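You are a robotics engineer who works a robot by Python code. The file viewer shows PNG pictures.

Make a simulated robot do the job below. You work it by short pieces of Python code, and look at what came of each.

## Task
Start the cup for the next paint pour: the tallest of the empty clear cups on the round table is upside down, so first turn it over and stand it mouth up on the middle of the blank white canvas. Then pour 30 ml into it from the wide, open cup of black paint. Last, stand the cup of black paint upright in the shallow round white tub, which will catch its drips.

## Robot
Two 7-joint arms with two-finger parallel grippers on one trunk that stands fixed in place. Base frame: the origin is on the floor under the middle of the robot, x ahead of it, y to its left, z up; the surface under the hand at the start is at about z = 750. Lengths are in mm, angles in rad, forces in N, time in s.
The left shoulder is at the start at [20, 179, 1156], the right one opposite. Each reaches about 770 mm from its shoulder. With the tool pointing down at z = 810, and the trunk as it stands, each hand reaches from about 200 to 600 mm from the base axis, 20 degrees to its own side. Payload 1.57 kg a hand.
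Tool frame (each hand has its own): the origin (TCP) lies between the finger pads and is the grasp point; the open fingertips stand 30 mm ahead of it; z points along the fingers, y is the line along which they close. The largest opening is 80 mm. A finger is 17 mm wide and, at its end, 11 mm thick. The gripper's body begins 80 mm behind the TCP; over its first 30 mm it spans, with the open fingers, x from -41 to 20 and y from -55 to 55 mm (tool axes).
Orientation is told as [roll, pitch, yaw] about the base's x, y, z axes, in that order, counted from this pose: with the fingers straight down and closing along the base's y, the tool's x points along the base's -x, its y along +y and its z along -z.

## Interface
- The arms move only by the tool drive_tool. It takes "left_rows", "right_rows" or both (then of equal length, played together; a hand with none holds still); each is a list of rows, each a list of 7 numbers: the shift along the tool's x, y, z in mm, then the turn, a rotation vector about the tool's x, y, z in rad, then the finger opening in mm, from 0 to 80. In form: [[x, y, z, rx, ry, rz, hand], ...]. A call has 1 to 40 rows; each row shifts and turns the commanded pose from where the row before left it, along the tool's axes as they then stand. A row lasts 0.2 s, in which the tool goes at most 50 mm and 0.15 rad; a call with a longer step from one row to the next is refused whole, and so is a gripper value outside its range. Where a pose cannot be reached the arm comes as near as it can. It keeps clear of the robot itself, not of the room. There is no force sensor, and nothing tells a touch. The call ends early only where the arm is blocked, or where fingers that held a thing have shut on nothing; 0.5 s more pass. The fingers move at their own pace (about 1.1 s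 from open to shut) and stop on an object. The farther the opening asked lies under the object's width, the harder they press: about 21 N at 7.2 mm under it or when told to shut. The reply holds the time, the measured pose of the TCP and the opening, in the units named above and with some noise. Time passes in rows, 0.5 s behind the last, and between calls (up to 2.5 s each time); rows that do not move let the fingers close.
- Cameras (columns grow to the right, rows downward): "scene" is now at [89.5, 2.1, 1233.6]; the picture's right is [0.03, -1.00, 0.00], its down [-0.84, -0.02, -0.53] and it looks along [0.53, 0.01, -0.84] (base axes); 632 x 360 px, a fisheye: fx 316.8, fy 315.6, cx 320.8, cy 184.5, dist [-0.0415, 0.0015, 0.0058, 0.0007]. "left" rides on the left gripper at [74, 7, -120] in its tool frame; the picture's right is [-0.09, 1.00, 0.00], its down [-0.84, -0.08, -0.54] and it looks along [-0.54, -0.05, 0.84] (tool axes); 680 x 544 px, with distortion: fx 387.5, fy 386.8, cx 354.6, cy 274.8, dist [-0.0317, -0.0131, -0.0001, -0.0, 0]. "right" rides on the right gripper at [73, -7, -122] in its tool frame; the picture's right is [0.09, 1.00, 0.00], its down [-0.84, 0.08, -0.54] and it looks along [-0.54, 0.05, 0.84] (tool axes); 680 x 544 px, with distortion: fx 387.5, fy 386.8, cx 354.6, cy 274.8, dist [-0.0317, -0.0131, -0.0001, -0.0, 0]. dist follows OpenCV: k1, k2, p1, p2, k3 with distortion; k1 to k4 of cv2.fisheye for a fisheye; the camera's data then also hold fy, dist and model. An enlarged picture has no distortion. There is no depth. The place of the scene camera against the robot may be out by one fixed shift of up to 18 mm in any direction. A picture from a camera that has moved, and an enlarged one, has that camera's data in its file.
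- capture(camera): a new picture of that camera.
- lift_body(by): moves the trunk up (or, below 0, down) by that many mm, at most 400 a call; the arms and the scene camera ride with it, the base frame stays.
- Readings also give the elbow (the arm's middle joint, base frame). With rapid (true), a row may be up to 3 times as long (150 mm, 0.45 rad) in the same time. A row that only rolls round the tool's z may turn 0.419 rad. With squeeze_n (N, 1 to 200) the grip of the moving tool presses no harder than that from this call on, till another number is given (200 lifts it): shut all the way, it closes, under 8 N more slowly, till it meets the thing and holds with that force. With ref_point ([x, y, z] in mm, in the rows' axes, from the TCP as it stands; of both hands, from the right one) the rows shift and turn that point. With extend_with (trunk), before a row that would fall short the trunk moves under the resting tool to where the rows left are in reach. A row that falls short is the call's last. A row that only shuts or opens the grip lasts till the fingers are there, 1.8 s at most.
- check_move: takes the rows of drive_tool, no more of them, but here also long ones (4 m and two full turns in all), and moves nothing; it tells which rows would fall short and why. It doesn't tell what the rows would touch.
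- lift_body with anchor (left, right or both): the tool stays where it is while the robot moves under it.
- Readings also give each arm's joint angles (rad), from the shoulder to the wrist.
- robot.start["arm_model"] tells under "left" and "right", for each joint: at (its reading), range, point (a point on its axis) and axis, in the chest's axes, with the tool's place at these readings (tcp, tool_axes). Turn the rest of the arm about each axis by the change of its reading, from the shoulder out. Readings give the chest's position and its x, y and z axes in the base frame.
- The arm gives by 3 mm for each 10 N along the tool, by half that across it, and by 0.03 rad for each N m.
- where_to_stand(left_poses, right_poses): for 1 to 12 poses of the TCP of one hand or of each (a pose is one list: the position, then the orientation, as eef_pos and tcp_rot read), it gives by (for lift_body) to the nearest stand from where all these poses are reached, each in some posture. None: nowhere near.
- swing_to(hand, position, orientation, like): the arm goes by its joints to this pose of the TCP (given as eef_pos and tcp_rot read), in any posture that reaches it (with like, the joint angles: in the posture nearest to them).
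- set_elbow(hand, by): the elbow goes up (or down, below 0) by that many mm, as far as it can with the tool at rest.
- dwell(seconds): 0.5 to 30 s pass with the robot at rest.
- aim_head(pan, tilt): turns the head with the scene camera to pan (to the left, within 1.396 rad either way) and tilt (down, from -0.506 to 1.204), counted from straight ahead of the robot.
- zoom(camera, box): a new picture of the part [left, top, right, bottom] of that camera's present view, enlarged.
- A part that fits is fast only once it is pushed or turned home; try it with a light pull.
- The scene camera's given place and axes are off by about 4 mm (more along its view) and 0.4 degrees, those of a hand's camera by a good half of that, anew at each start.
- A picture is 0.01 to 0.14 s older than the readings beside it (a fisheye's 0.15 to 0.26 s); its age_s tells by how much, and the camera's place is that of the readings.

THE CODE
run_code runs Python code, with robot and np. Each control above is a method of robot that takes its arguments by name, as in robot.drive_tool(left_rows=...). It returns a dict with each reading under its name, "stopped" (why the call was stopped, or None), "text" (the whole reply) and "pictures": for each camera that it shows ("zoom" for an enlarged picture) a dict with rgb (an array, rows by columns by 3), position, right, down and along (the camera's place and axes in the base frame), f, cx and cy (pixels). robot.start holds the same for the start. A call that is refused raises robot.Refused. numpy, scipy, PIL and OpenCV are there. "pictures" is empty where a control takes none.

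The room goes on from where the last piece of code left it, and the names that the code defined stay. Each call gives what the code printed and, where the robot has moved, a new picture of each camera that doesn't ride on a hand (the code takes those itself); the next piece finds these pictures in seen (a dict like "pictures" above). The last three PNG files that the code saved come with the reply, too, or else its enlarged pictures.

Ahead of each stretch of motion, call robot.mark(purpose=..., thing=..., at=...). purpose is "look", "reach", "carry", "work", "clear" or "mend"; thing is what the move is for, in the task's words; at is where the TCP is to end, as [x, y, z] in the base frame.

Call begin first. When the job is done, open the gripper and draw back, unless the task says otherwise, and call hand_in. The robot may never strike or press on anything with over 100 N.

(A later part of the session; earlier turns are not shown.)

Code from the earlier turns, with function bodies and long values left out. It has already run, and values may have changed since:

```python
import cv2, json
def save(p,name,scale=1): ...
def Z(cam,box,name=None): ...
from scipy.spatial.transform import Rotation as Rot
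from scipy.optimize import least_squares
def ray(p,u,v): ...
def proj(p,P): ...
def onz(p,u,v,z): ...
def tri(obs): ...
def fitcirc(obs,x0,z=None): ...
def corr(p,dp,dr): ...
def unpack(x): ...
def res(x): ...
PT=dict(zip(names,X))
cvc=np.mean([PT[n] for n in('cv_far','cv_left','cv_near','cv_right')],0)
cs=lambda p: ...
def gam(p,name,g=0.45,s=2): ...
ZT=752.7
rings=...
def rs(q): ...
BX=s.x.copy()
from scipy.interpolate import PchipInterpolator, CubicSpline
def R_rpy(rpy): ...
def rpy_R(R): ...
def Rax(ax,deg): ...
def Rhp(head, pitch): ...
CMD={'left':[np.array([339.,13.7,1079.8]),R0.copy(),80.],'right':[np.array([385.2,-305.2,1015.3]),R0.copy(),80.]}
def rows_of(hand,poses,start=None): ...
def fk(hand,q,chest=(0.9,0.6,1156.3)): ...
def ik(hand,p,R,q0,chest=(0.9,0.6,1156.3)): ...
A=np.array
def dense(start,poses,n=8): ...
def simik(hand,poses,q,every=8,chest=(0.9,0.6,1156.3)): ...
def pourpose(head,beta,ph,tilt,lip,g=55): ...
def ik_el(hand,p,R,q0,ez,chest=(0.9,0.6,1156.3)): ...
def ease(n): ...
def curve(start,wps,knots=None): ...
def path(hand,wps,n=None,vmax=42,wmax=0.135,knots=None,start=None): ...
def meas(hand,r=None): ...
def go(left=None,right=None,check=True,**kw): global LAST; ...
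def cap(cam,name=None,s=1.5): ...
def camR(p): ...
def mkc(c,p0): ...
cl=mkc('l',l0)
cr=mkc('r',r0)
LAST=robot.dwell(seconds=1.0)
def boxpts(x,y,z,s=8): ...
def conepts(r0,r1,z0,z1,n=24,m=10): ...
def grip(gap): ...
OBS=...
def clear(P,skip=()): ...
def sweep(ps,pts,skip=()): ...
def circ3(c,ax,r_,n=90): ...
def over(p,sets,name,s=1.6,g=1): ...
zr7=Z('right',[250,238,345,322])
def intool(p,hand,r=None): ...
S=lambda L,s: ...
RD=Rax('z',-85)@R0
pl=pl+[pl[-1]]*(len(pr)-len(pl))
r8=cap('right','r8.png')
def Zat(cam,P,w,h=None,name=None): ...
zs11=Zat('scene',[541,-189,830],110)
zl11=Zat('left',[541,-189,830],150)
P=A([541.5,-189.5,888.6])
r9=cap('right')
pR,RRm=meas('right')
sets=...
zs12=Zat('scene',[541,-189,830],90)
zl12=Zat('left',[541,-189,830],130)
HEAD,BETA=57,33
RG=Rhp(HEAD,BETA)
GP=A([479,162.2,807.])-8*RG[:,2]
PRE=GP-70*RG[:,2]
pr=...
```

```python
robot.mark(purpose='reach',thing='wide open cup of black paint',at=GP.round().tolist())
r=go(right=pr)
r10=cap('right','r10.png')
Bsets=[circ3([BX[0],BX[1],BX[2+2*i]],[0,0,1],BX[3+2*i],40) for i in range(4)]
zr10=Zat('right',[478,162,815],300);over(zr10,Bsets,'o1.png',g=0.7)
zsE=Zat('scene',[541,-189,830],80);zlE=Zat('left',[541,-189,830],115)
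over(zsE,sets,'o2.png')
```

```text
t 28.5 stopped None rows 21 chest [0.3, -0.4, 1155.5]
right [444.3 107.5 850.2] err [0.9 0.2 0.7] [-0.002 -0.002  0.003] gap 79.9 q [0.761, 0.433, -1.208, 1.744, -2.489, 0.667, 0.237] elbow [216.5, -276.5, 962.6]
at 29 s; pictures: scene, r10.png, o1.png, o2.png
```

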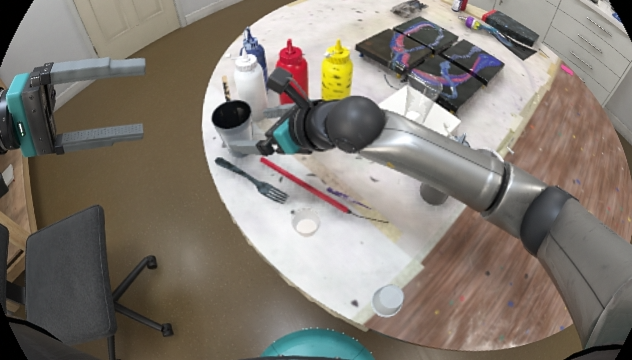

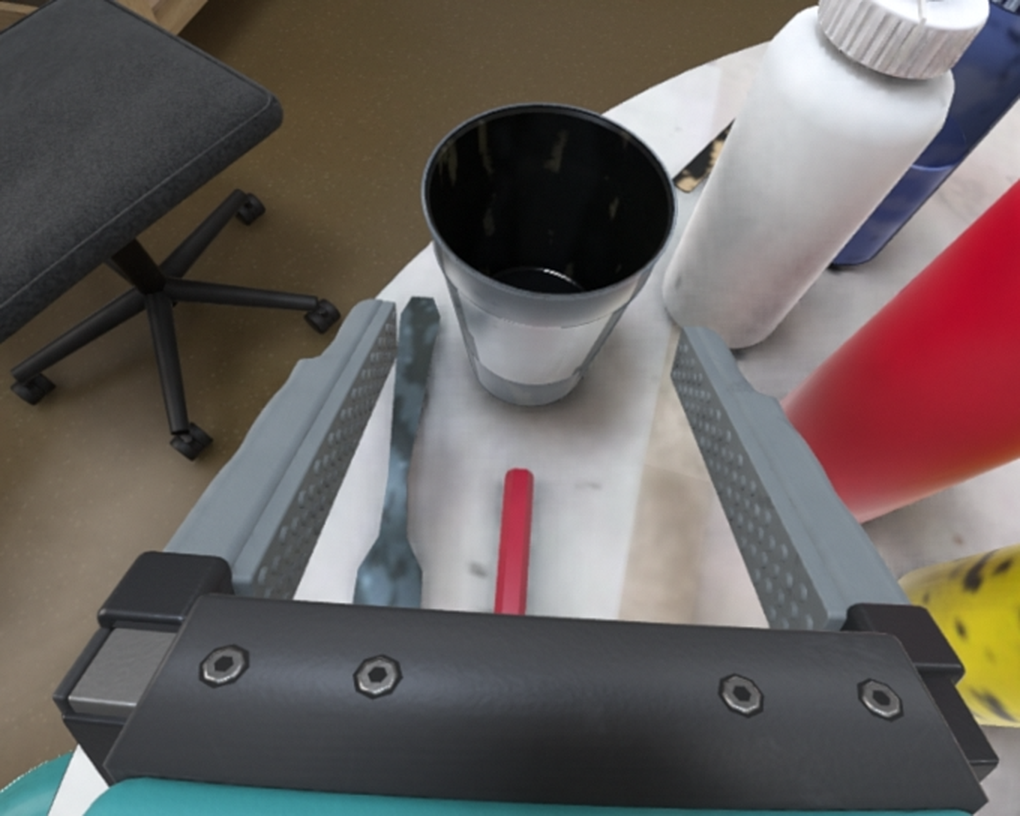

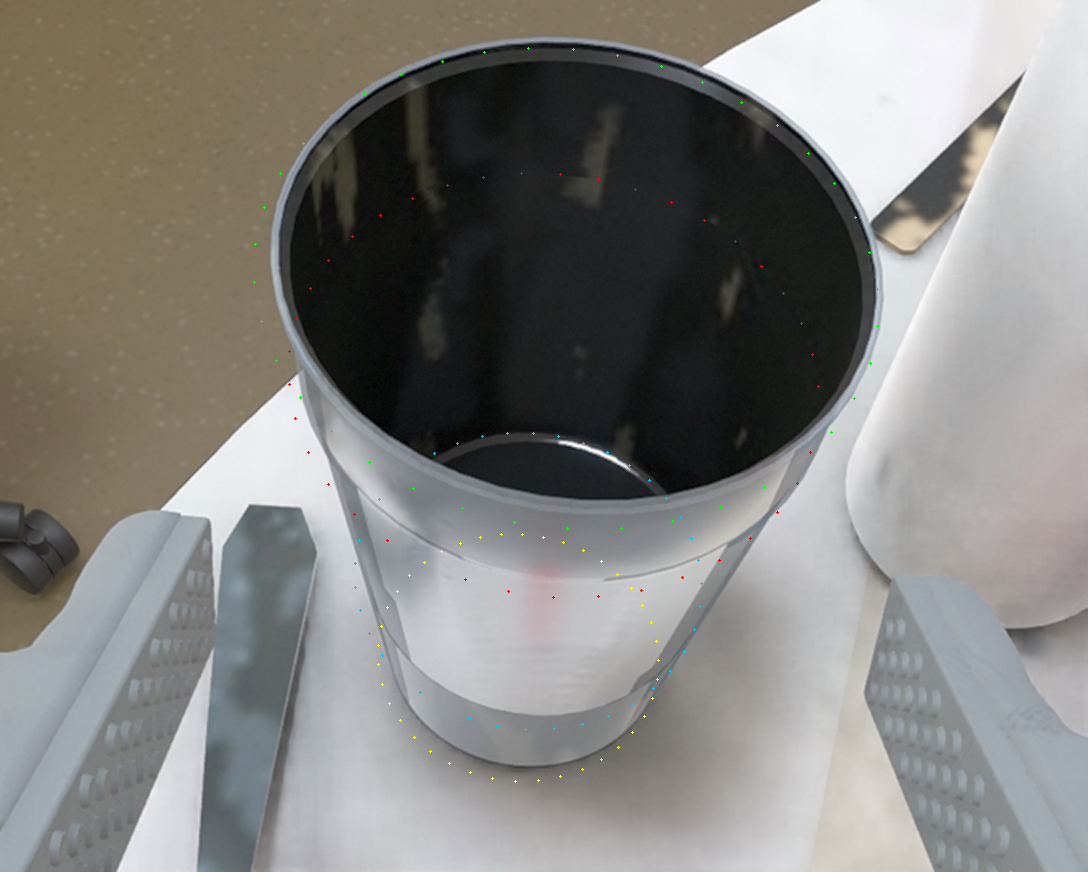

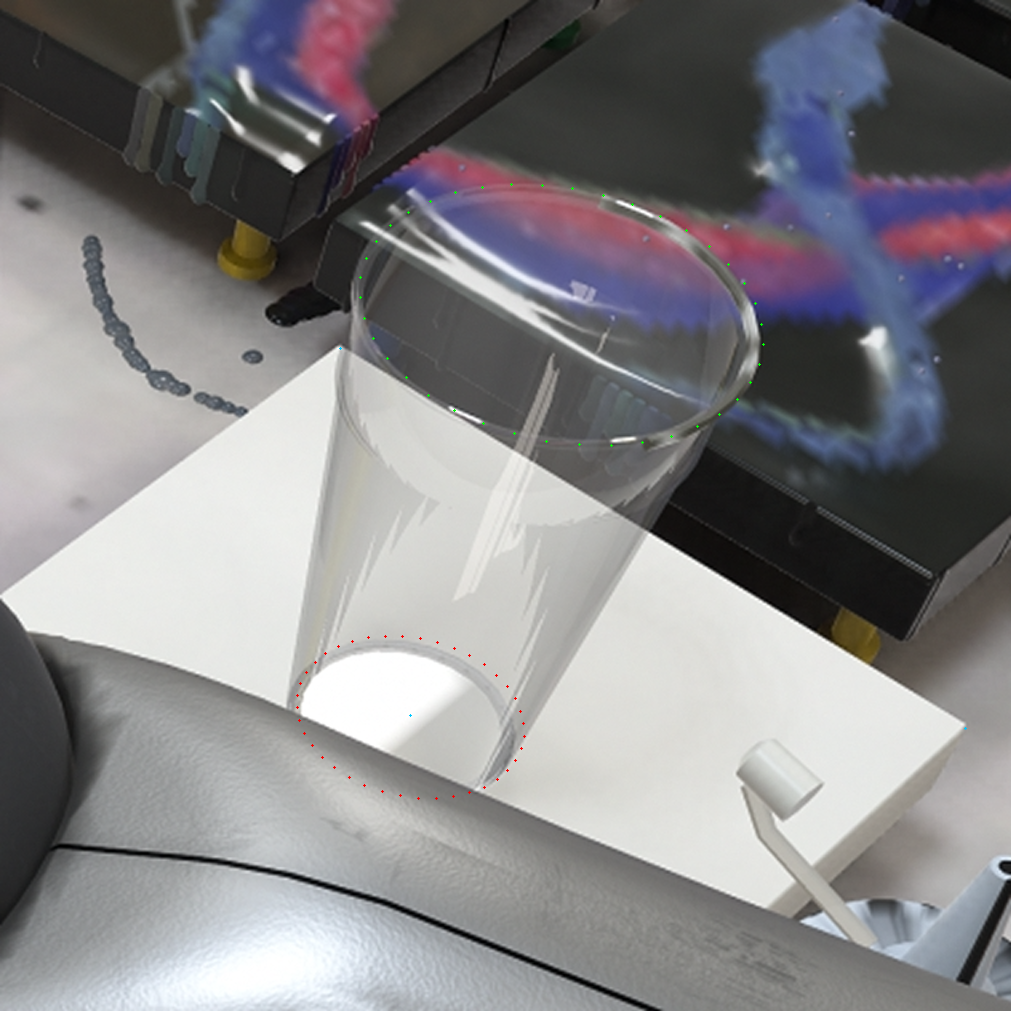

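```python
rings['rim']+= [(zr10,S([(271,260),(320,130),(430,57),(550,38),(700,65),(830,170),(883,290),(830,420),(700,495),(570,511),(430,477),(320,390)],1.6)),(cr(zr7),S([(557,150),(615,72),(760,140),(900,340),(938,460),(875,532),(740,470),(600,295)],1.6))]
rings['step']+=[(zr10,S([(345,478),(400,530),(460,559),(605,580),(700,557),(750,530)],1.6)),(cr(zr7),S([(476,240),(730,580),(770,587)],1.6))]
rings['low']+=[(zr10,S([(410,665),(470,703),(540,715),(620,699)],1.6)),(cr(zr7),S([(250,470),(265,540),(330,650),(420,720),(475,734)],1.6))]
rings['base']+=[(zr10,S([(410,712),(460,753),(520,767),(590,754),(635,720)],1.6)),(cr(zr7),S([(135,580),(160,680),(240,775),(335,809)],1.6))]
s=least_squares(rs,BX);print(s.x,np.sqrt(np.mean(s.fun**2)));BX=s.x.copy()
for i,k in enumerate(rings): print(k,fitcirc([rings[k][2]],[479,163,800,30],BX[2+2*i]))
print('inner rim',fitcirc([(zr10,S([(279,260),(550,43),(875,290),(570,499),(430,467),(700,485)],1.6))],[479,163,800,30],BX[2]))
for z in (778,780,782,784): print(z,fitcirc([(zr10,S([(437,460),(480,439),(530,433),(590,445),(640,472),(667,494)],1.6))],[479,163,800,30],z))
print('white',fitcirc([(cr(r10),S([(664,292),(675,322),(735,348),(765,338)],1.5))],[575,145,755,28],755))
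```

```text
[478.447 162.501 850.857  38.083 831.251  35.063 780.626  28.556 753.025  25.37 ] 1.143178699616137
rim (array([479.6, 162.4, 850.9,  37.5]), 0.4)
step (array([480.5, 163.6, 831.3,  35.8]), 0.12)
low (array([480.2, 163.4, 780.6,  28.8]), 0.07)
base (array([480.3, 163.6, 753. ,  25.7]), 0.07)
inner rim (array([479.8, 162.6, 850.9,  36.5]), 0.3)
778 (array([481.4, 164. , 778. ,  27.7]), 0.21)
780 (array([480.6, 163. , 780. ,  27.4]), 0.21)
782 (array([479.8, 161.9, 782. ,  27.1]), 0.21)
784 (array([479. , 160.9, 784. ,  26.9]), 0.2)
white (array([577.4, 146.8, 755. ,  27.9]), 0.24)
at 29 s; pictures: none, as the robot has not moved
```

```python
GP=A([479.8,163.3,807.])-8*RG[:,2]
ps=path('right',[(GP,RG,80)],n=6)+[(GP,RG,80),(GP,RG,0)]
r=go(right=ps,squeeze_n=12)
r11=cap('right','r11.png')
zr11=cr(Z('right',[220,90,500,330]));gam(zr11,'zr11.png',0.7,1.6);RD11=dict(LAST)
zs13=Zat('scene',[478,150,810],100,name='zs13.png')
```

```text
t 31.1 stopped None rows 8 chest [-0.3, -0.2, 1157.0]
right [476.2 156.9 812.7] err [ 0.1 -0.8  1.3] [-0.002 -0.002  0.002] gap 65.3 q [0.81, 0.218, -1.279, 1.386, -2.449, 0.524, 0.161] elbow [237.4, -216.1, 962.3]
at 31 s; pictures: scene, r11.png, zr11.png, zs13.png
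```

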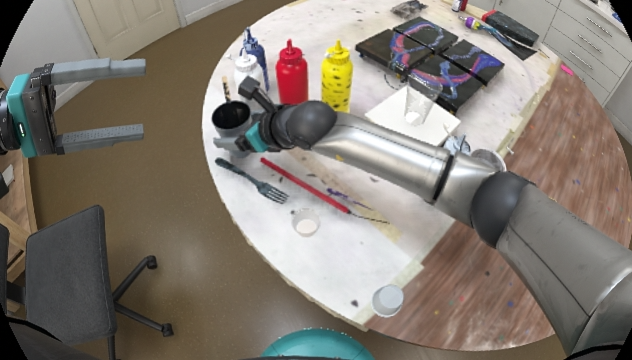

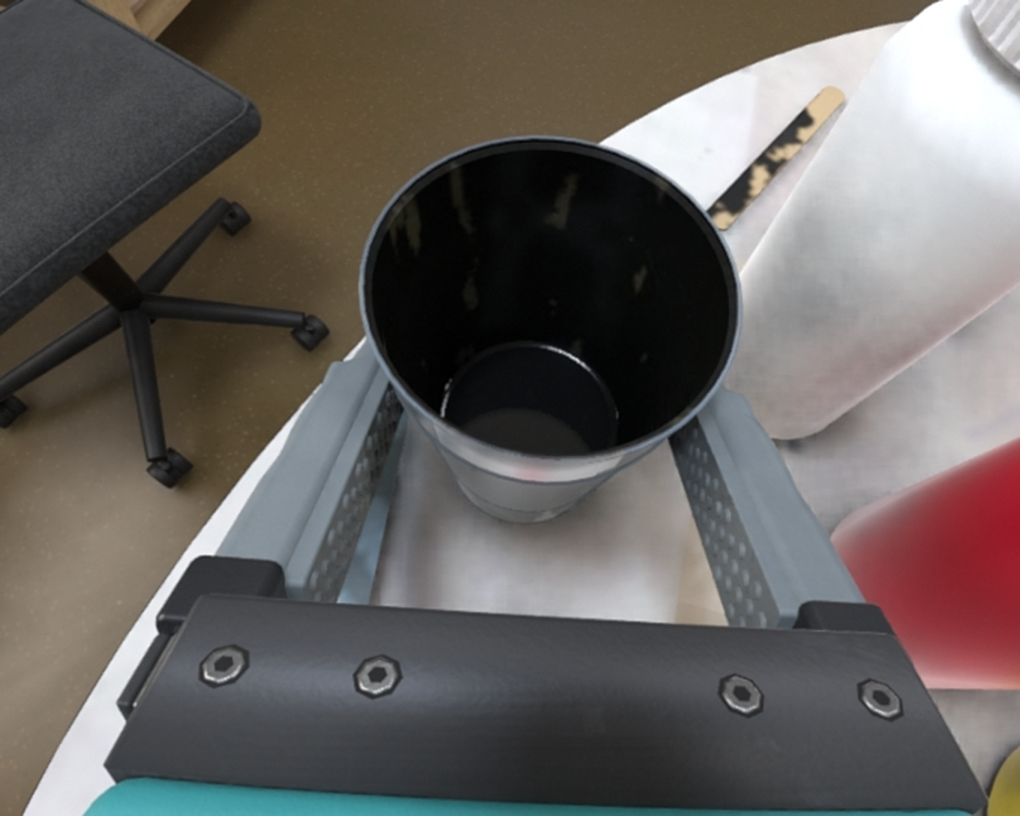

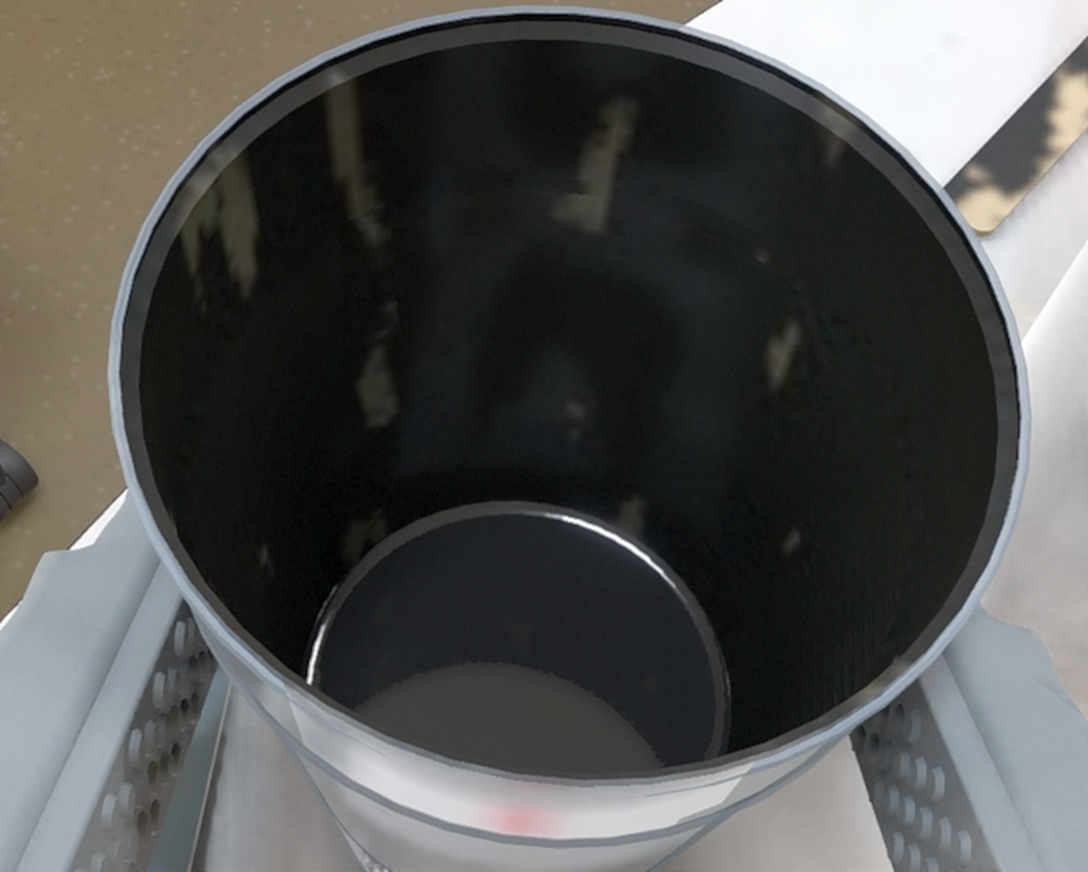

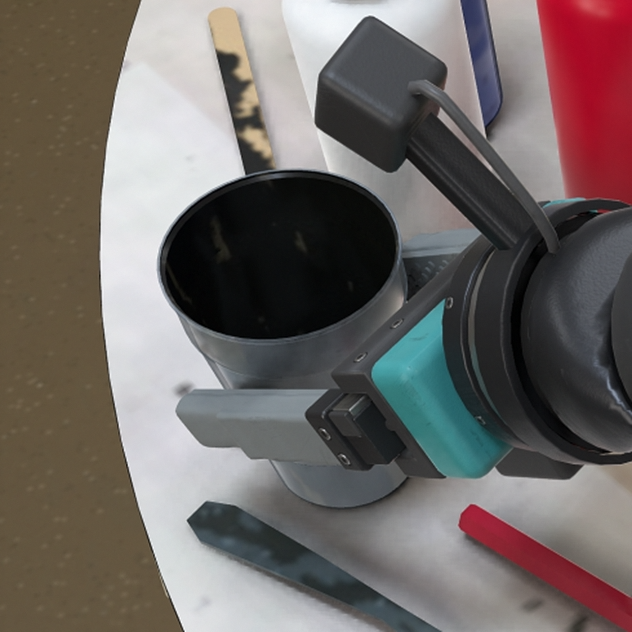

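```python
rim11=S([(108,370),(150,205),(260,88),(400,22),(540,5),(690,25),(850,105),(975,240),(1031,420),(990,585),(870,717),(600,786),(400,750),(200,610),(130,490)],1.6)
liq11=S([(305,680),(330,590),(400,528),(510,501),(620,530),(700,610),(731,715)],1.6)
print(fitcirc([(zr11,rim11),rings['rim'][2]],[480,163,850,37]),fitcirc([(zr11,rim11)],[480,163,850,37],850))
liq10=S([(437,460),(480,439),(530,433),(590,445),(640,472),(667,494)],1.6)
print(fitcirc([(zr11,liq11),(zr10,liq10)],[480,163,780,27]))
for z in (778,780,782):print(fitcirc([(zr11,liq11)],[480,163,780,27],z))
print('floor',fitcirc([(zr11,S([(357,708),(410,675),(480,662),(560,678),(630,725),(661,767)],1.6))],[480,163,755,25],754.5))
cc=fitcirc([(zr11,rim11)],[480,163,850,37],850)[0]
pR,RRm=meas('right')
CO=RRm.T@(A([cc[0],cc[1],ZT])-pR);CA=RRm.T@A([0,0,1.]);print(CO,CA)
zz=np.arange(1.75,97.3,0.5);rr_=np.interp(zz,[1.5,27.3,78,79,97.3],[24.5,27.5,33.7,34.8,36.6])
def vol(tilt,head=0):
    t=np.radians(tilt);x0=36.6-((97.3-zz)*np.cos(t)+head)/np.sin(t);u=np.clip(x0/rr_,-1,1)
    return np.sum(rr_**2*(np.arccos(u)-u*np.sqrt(1-u*u)))*0.5/1000
print('V0',np.sum(np.pi*rr_[zz<27.3]**2)*0.5/1000,[(t,round(vol(t),1),round(vol(t,2),1)) for t in range(56,84,2)])
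TG=A([541.0,-188.3,884.5]);PH=72;TH=52
pv=A([np.cos(np.radians(PH)),np.sin(np.radians(PH)),0]);qv=np.cross([0,0,1],pv)
RU=Rhp(TH,BETA);LIPT=CO+CA*97.3+RU.T@pv*37.5
def pp(tilt,dz=17,back=11):
    R=Rax(qv,tilt)@RU;return (TG-back*pv+[0,0,dz]-R@LIPT,R,0)
cup_t=conepts(25.7,38,0,97.3)@RRm+CO
Rpts=np.vstack([grip(65),cup_t])
pr=path('right',[(GP+[-6,-8,55],RG,0),(A([452,20,970]),RG,0),(A([480,-160,988]),Rax(qv,5)@RU,0),pp(32,65,16),pp(58,19)],vmax=32,wmax=0.1)
print(len(pr),sweep(pr,Rpts,('paint',)));print([round(clear(Rpts@R.T+p)['target']) for p,R,g in pr])
print(robot.check_move(right_rows=rows_of('right',pr+[pp(70),pp(80)]))['text'])
q=simik('right',pr+[pp(70),pp(75),pp(80)],LAST['right_joint angles'],3)
```

```text
(array([484.6, 169. , 843.2,  40.2]), 0.62) (array([481.5, 165.1, 850. ,  37.7]), 0.32)
(array([484.6, 168.4, 769.6,  28.9]), 0.26)
(array([482.2, 165.6, 778. ,  27.5]), 0.26)
(array([481.6, 164.9, 780. ,  27.2]), 0.26)
(array([481.1, 164.2, 782. ,  26.8]), 0.25)
floor (array([473.3, 154.9, 754.5,  27.5]), 0.09)
[-44.968  -0.201  40.904] [ 0.838  0.003 -0.545]
V0 55.328223795992436 [(56, np.float64(106.6), np.float64(117.1)), (58, np.float64(96.3), np.float64(107.1)), (60, np.float64(85.6), np.float64(96.4)), (62, np.float64(75.0), np.float64(85.7)), (64, np.float64(64.7), np.float64(75.1)), (66, np.float64(54.8), np.float64(64.8)), (68, np.float64(45.4), np.float64(54.9)), (70, np.float64(36.5), np.float64(45.5)), (72, np.float64(28.3), np.float64(36.7)), (74, np.float64(20.8), np.float64(28.5)), (76, np.float64(14.0), np.float64(21.0)), (78, np.float64(8.2), np.float64(14.3)), (80, np.float64(3.5), np.float64(8.6)), (82, np.float64(0.4), np.float64(3.9))]
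39 {'blkbottle': (49, 21), 'yellow': (44, 16), 'red': (30, 11), 'white': (19, 0), 'small2': (72, 0), 'canvas': (72, 38), 'table': (0, 0), 'target': (7, 37)}
[181, 183, 185, 188, 191, 194, 196, 193, 187, 181, 173, 165, 156, 146, 136, 128, 114, 88, 65, 49, 43, 38, 30, 20, 15, 23, 26, 26, 24, 22, 19, 18, 15, 12, 10, 9, 8, 7, 7]
Traceback (most recent call last):
  File "code33", line 26, in <module>
    print(robot.check_move(right_rows=rows_of('right',pr+[pp(70),pp(80)]))['text'])
          ~~~~~~~~~~~~~~~~^^^^^^^^^^^^^^^^^^^^^^^^^^^^^^^^^^^^^^^^^^^^^^^^
Refused: the rows must be a list of 1 to 40 entries
at 31 s; pictures: none, as the robot has not moved
```

```python
pr=path('right',[(GP+[-6,-8,55],RG,0),(A([450,20,975]),RG,0),(A([472,-160,1000]),Rax(qv,5)@RU,0),pp(32,68,16),pp(60,20)],vmax=40,wmax=0.11)
print(len(pr),sweep(pr,Rpts,('paint',)));print([round(clear(Rpts@R.T+p)['target']) for p,R,g in pr])
print(robot.check_move(right_rows=rows_of('right',pr+[pp(70),pp(80)]))['text'])
q=simik('right',pr+[pp(70),pp(75),pp(80)],LAST['right_joint angles'],3);print(q)
```

```text
32 {'blkbottle': (45, 17), 'yellow': (50, 13), 'red': (32, 9), 'white': (19, 0), 'small2': (73, 0), 'canvas': (75, 27), 'table': (0, 0), 'target': (9, 31)}
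[182, 184, 187, 191, 195, 195, 190, 182, 174, 165, 154, 144, 135, 114, 85, 65, 56, 49, 35, 22, 25, 28, 27, 25, 22, 19, 16, 13, 11, 10, 9, 9]
every row is in reach
2 [474. 157. 828.] [ 0.82  0.24 -1.26  1.45 -2.47  0.58  0.19] 0.0 elbow [ 238. -221.  964.]
5 [469. 148. 872.] [ 0.86  0.29 -1.22  1.61 -2.46  0.7   0.25] 0.0 elbow [ 244. -237.  976.]
8 [458. 102. 930.] [ 0.92  0.46 -1.16  1.85 -2.35  0.82  0.28] 0.0 elbow [ 244. -285. 1000.]
11 [450.  16. 976.] [ 0.97  0.75 -1.07  2.04 -2.09  0.82  0.18] 0.0 elbow [ 218. -359. 1037.]
14 [460. -92. 995.] [ 0.97  1.04 -0.98  2.03 -1.73  0.79 -0.1 ] 0.0 elbow [ 168. -418. 1075.]
17 [ 479. -184.  996.] [ 0.98  1.17 -0.92  1.88 -1.51  0.88 -0.37] 0.0 elbow [ 141. -438. 1096.]
20 [ 508. -248.  960.] [ 1.08  1.09 -0.99  1.63 -1.61  1.12 -0.54] 0.0 elbow [ 166. -425. 1097.]
23 [ 516. -259.  939.] [ 1.19  0.98 -1.1   1.57 -1.82  1.31 -0.49] 0.0 elbow [ 196. -406. 1099.]
26 [ 517. -256.  930.] [ 1.26  0.87 -1.19  1.55 -1.97  1.46 -0.43] 0.0 elbow [ 221. -385. 1102.]
29 [ 517. -252.  927.] [ 1.3   0.8  -1.25  1.52 -2.04  1.56 -0.4 ] 0.0 elbow [ 237. -369. 1105.]
32 [ 519. -246.  933.] [ 1.36  0.68 -1.34  1.45 -2.12  1.71 -0.4 ] 0.0 elbow [ 261. -340. 1112.]
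[ 1.411  0.568 -1.422  1.364 -2.184  1.827 -0.411]
at 31 s; pictures: scene
```

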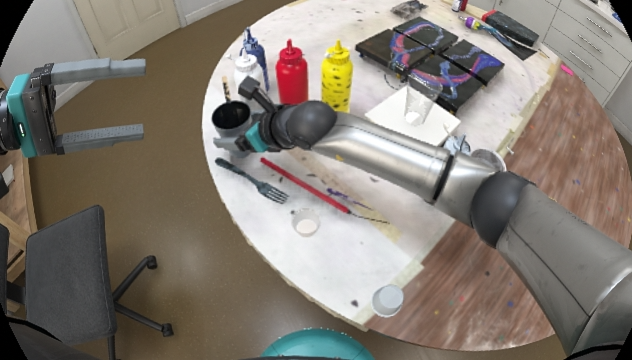

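```python
pr=path('right',[(GP+[-6,-8,55],RG,0),(A([450,20,975]),RG,0),(A([472,-160,1000]),Rax(qv,5)@RU,0),pp(36,62,16)],vmax=38,wmax=0.11)
print(len(pr),sweep(pr,Rpts,('paint',)))
robot.mark(purpose='carry',thing='cup of black paint to the clear cup',at=pr[-1][0].round().tolist())
r=go(right=pr)
r12=cap('right')
def srcsets():
    p,R=meas('right');return [circ3(p+R@(CO+CA*97.3),R@CA,37.7,60),circ3(p+R@CO,R@CA,25.7,40),circ3(TG,[0,0,1],33.1,40),A([p+R@LIPT])]
over(cr(r12),srcsets(),'o1.png')
over(Zat('scene',[530,-220,880],130),srcsets(),'o2.png')
over(Zat('left',[530,-220,880],190),srcsets(),'o3.png')
```

```text
28 {'blkbottle': (45, 17), 'yellow': (49, 12), 'red': (34, 9), 'white': (19, 0), 'small2': (73, 0), 'table': (0, 0), 'target': (27, 21)}
t 37.0 stopped None rows 28 chest [-0.3, -0.2, 1156.5]
right [ 513.8 -258.1  943.9] err [-0.6  1.1  0.2] [0.002 0.003 0.001] gap 64.1 q [1.189, 0.998, -1.1, 1.576, -1.77, 1.272, -0.496] elbow [190.0, -409.8, 1101.1]
at 37 s; pictures: scene, o1.png, o2.png, o3.png
```

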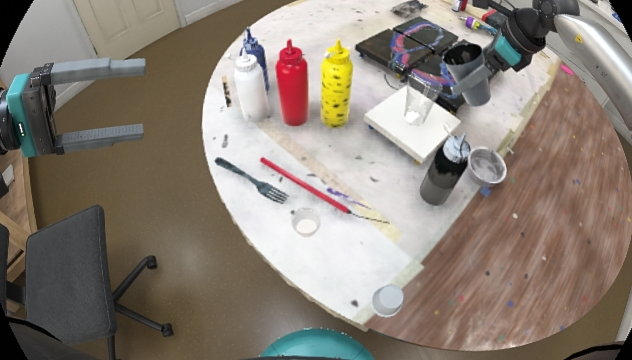

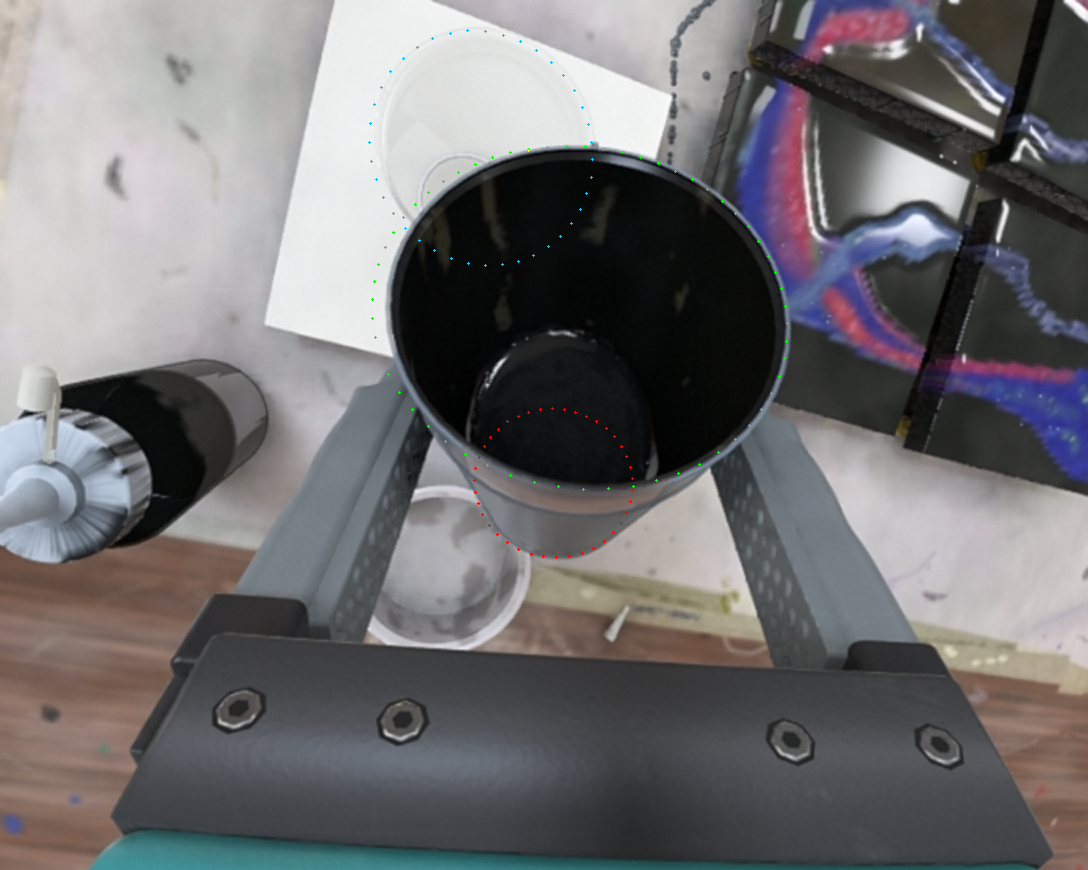

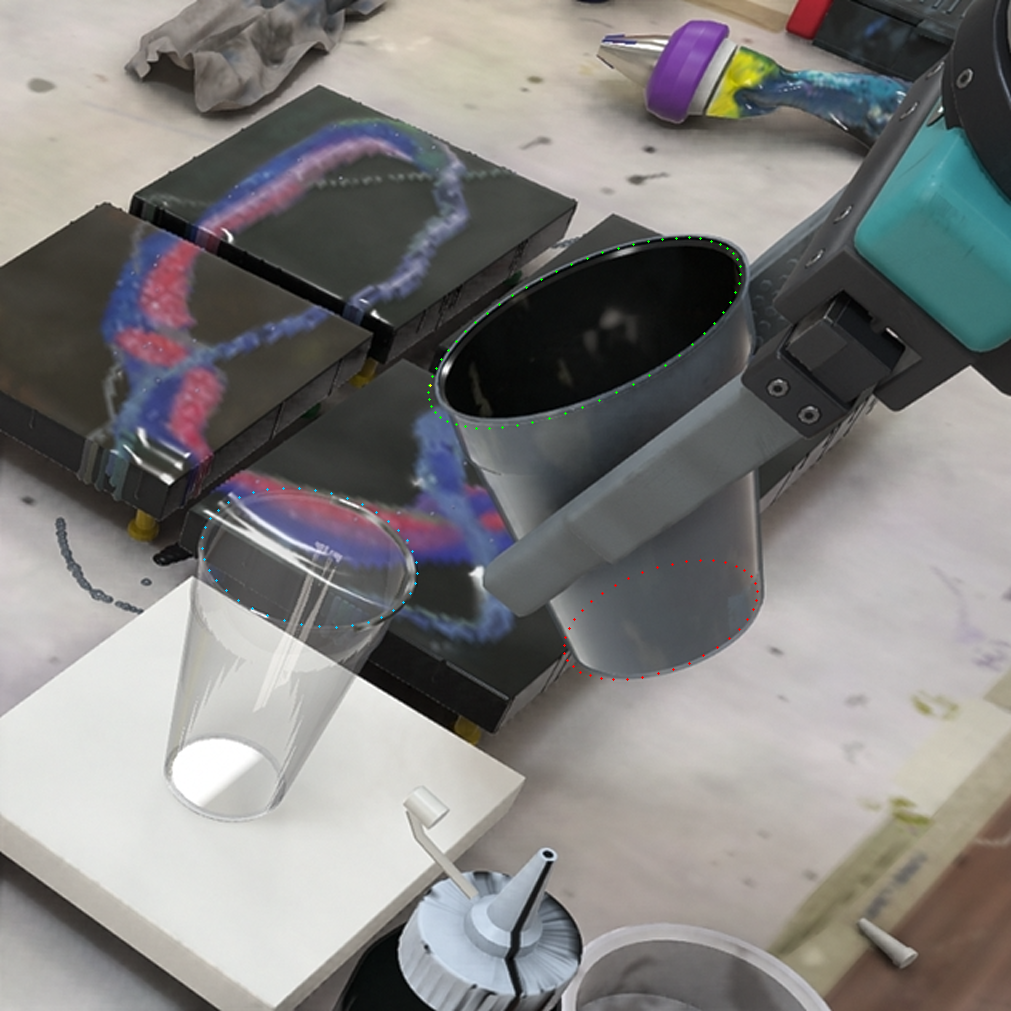

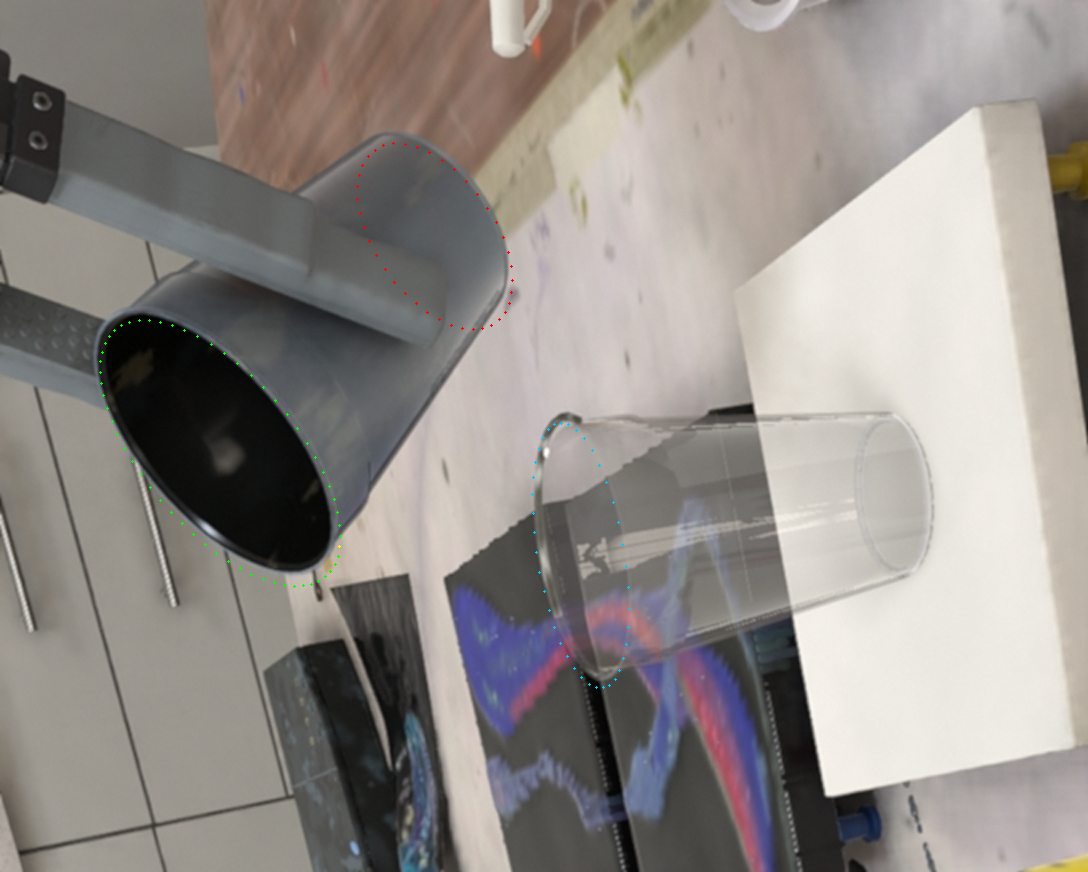

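```python
zsE=Zat('scene',[541,-189,815],50);zlE=Zat('left',[541,-189,815],75)
def tp(t):
    return pp(t,float(PchipInterpolator([36,52,62,70,85],[62,31,20,17,17])(t)),float(np.interp(t,[36,60],[16,11])))
ps=[tp(36+(67-36)*s) for s in np.sin(np.linspace(0,1,13)[1:]**1.3*np.pi/2)]
robot.mark(purpose='work',thing='pour 30 ml of black paint into the clear cup',at=tp(73)[0].round().tolist())
r=go(right=ps);TILT=67
def views():
    global zr,zs,zl
    zr=cr(Z('right',[200,0,520,300]));gam(zr,'o1.png',0.6,1.4)
    zs=Zat('scene',[538,-200,860],100);gam(zs,'o2.png',1,1.4)
    zl=Zat('left',[538,-200,860],150);gam(zl,'o3.png',1,1.4)
views()
```

```text
t 39.8 stopped None rows 12 chest [-0.3, -0.2, 1156.5]
right [ 518.5 -247.3  931.2] err [0.4 0.4 0.8] [ 0.006 -0.002  0.   ] gap 64.1 q [1.354, 0.712, -1.33, 1.47, -2.094, 1.665, -0.393] elbow [252.6, -349.2, 1111.5]
at 42 s; pictures: scene, o1.png, o2.png, o3.png
```

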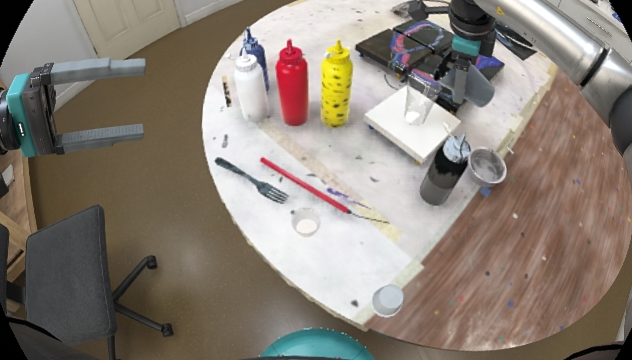

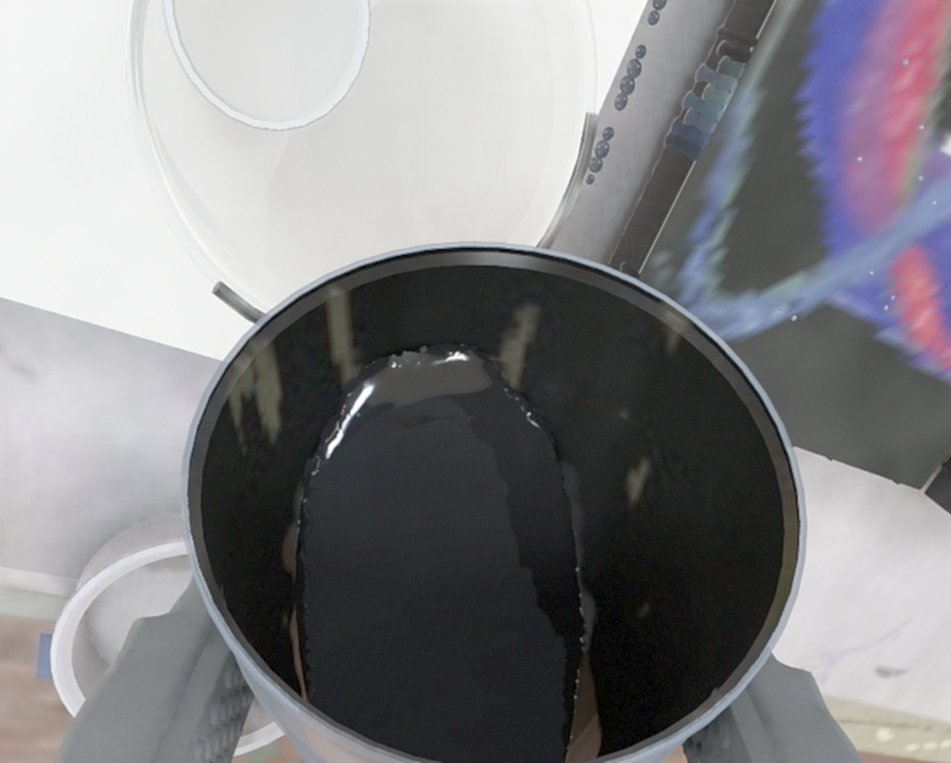

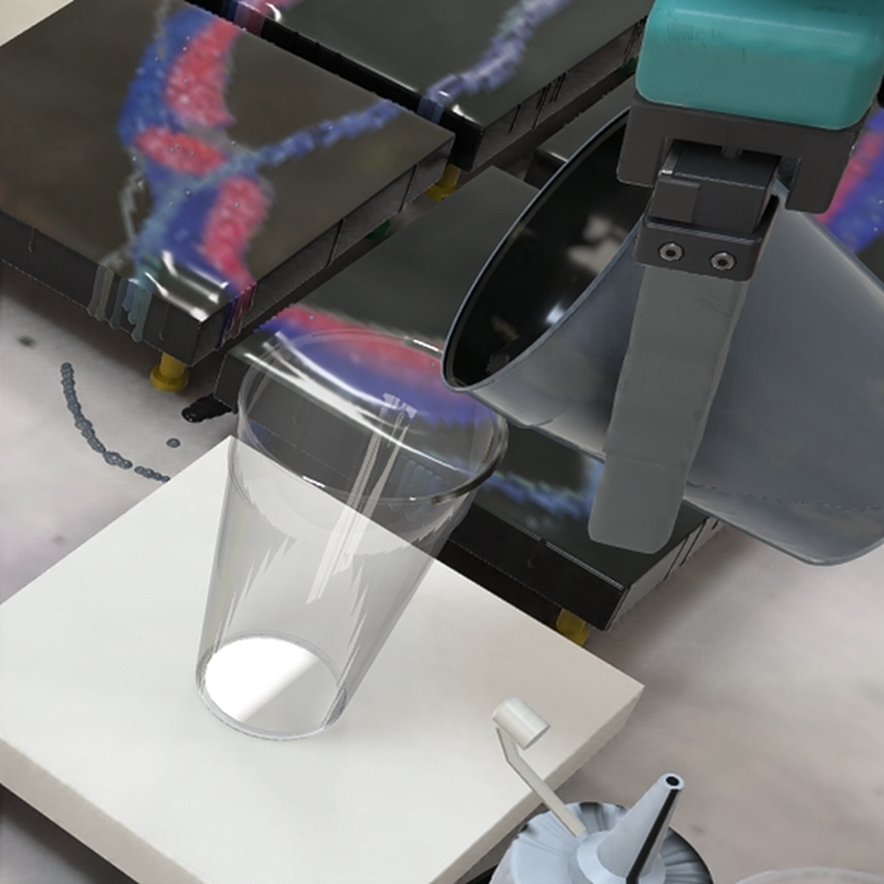

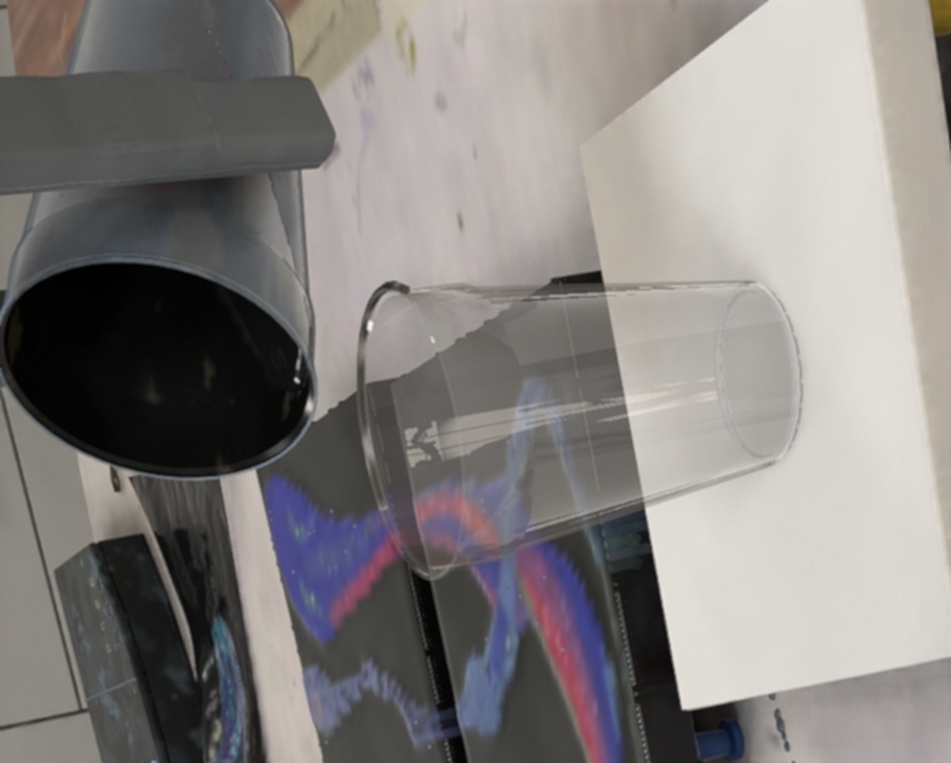

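```python
o_r=S([(182,485),(215,375),(300,285),(400,248),(480,242),(600,262),(720,338),(790,445),(805,530),(770,650),(690,725),(330,725),(235,640)],1.4)
o_s=S([(441,368),(462,300),(520,210),(590,132),(462,392),(520,362),(600,268)],1.4)
o_l=S([(105,257),(200,275),(290,335),(317,400),(270,463),(190,478),(80,452),(8,385),(20,285)],1.4)
def fit3(obs,c0,ax0,r_=None):
    def f(q):
        ax=Rot.from_rotvec(q[3:6]).apply(ax0);out=[]
        for p,P in obs:
            for u,v in P:
                o,d=ray(p,u,v);C=circ3(q[:3],ax,q[6],720)-o;out.append(np.linalg.norm(np.cross(C,d),axis=1).min())
        return out+list(q[3:6]*0.1)
    s=least_squares(f,np.r_[c0,0,0,0,r_ or 37.5],diff_step=None,x_scale=[1,1,1,.02,.02,.02,1]);return s.x[:3],Rot.from_rotvec(s.x[3:6]).apply(ax0),s.x[6],np.sqrt(np.mean(s.fun**2))
p_,R_=meas('right');c_,ax_,rad_,e_=fit3([(zr,o_r),(zs,o_s),(zl,o_l)],p_+R_@(CO+CA*97.3),R_@CA)
C=circ3(c_,ax_,rad_,360);print(c_,p_+R_@(CO+CA*97.3),np.degrees(np.arccos(ax_[2])),np.degrees(np.arctan2(ax_[1],ax_[0])),rad_,e_,'lip',C[C[:,2].argmin()])
print('target rim',fitcirc([(zr,S([(125,60),(150,180),(212,292),(250,320),(553,243),(590,160),(598,115)],1.4))],[541,-189,884,33],883.5))
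print('target rim',fitcirc([(zs,S([(237,400),(350,328),(509,440),(400,504),(300,478)],1.4))],[541,-189,884,33],883.5))
print('target rim',fitcirc([(zl,S([(358,390),(393,281),(380,508),(432,580)],1.4))],[541,-189,884,33],883.5))
rr0=robot.capture(camera='right');print(rr0.get('time_s'))
views()
```

```text
[ 531.618 -212.88   938.07 ] [ 533.462 -212.35   937.622] 64.96718244433106 73.13612397073574 36.419345598050384 0.8798808659147678 lip [ 536.075 -198.128  905.071]
target rim (array([ 541.5, -189.7,  883.5,   32.9]), 0.27)
target rim (array([ 541. , -188.3,  883.5,   33.7]), 0.17)
target rim (array([ 539. , -188.7,  883.5,   33.4]), 0.14)
None
at 47 s; pictures: o1.png, o2.png, o3.png
```

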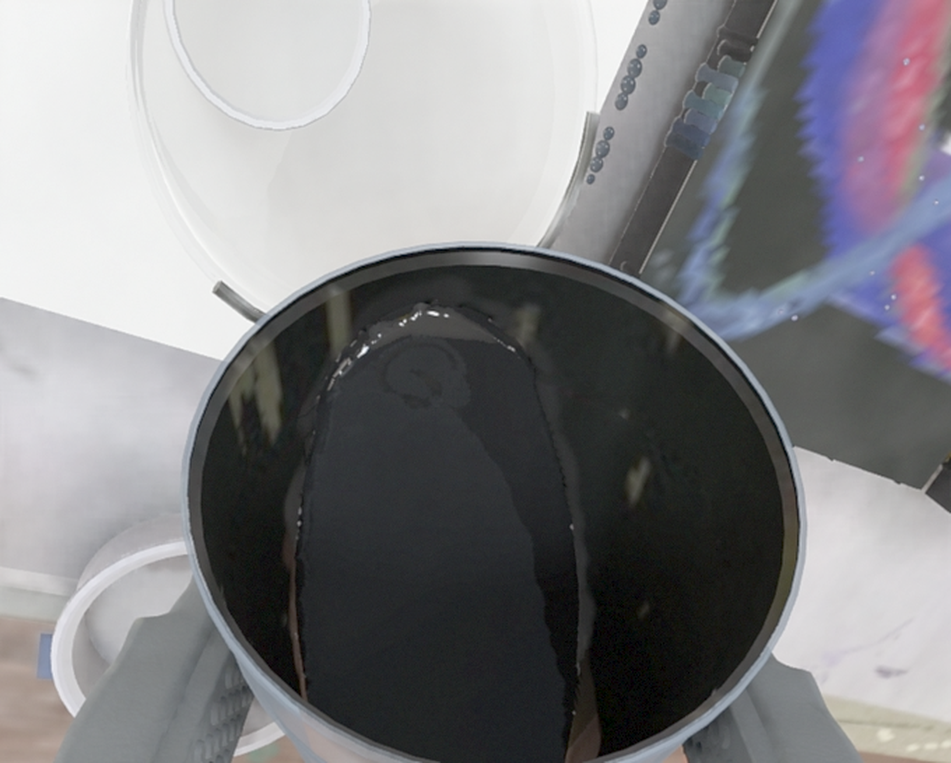

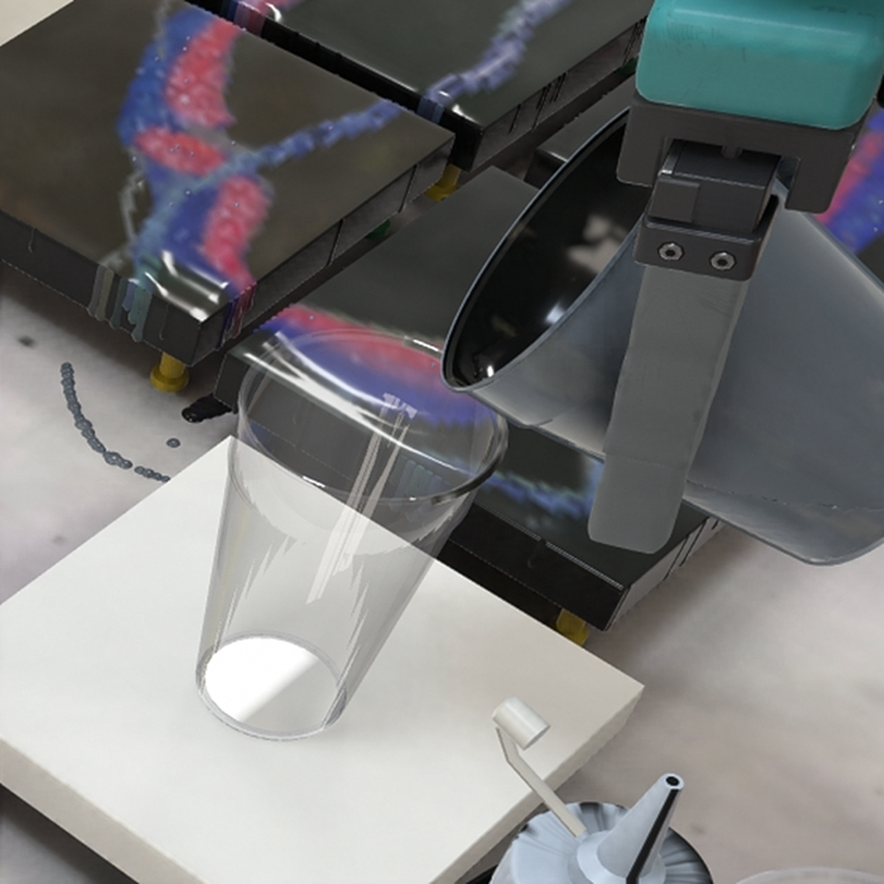

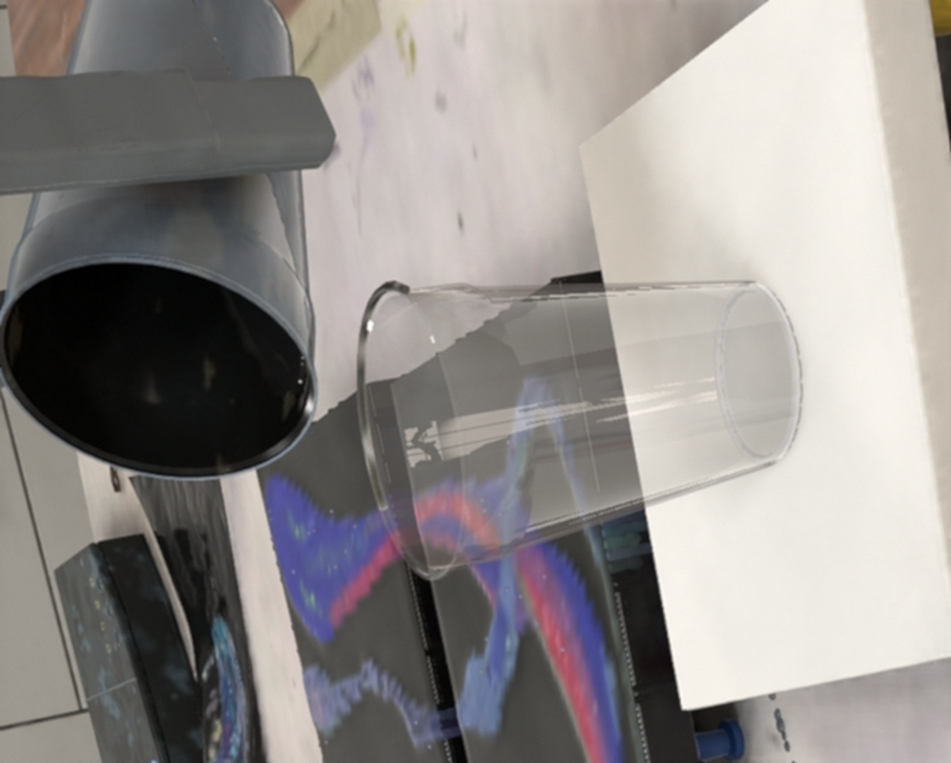

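```python
ps=[pp(67+5*s,17.3-1.3*s,11-4*s) for s in ease(6)]
r=go(right=ps);TILT=72
LOG=[]
def snap():
    a_=Zat('scene',[541,-189,815],50);b_=Zat('left',[541,-189,815],75);LOG.append((LAST['time_s'],TILT,a_,b_));return a_,b_
snap()
LAST=robot.dwell(seconds=2.0);snap()
views()
```

```text
t 51.1 stopped None rows 6 chest [-0.2, -0.1, 1156.5]
right [ 520.  -241.   934.4] err [-0.2  0.3  1.1] [0.001 0.001 0.001] gap 64.1 q [1.384, 0.644, -1.37, 1.419, -2.129, 1.73, -0.394] elbow [265.7, -329.8, 1114.2]
at 58 s; pictures: scene, o1.png, o2.png, o3.png
```

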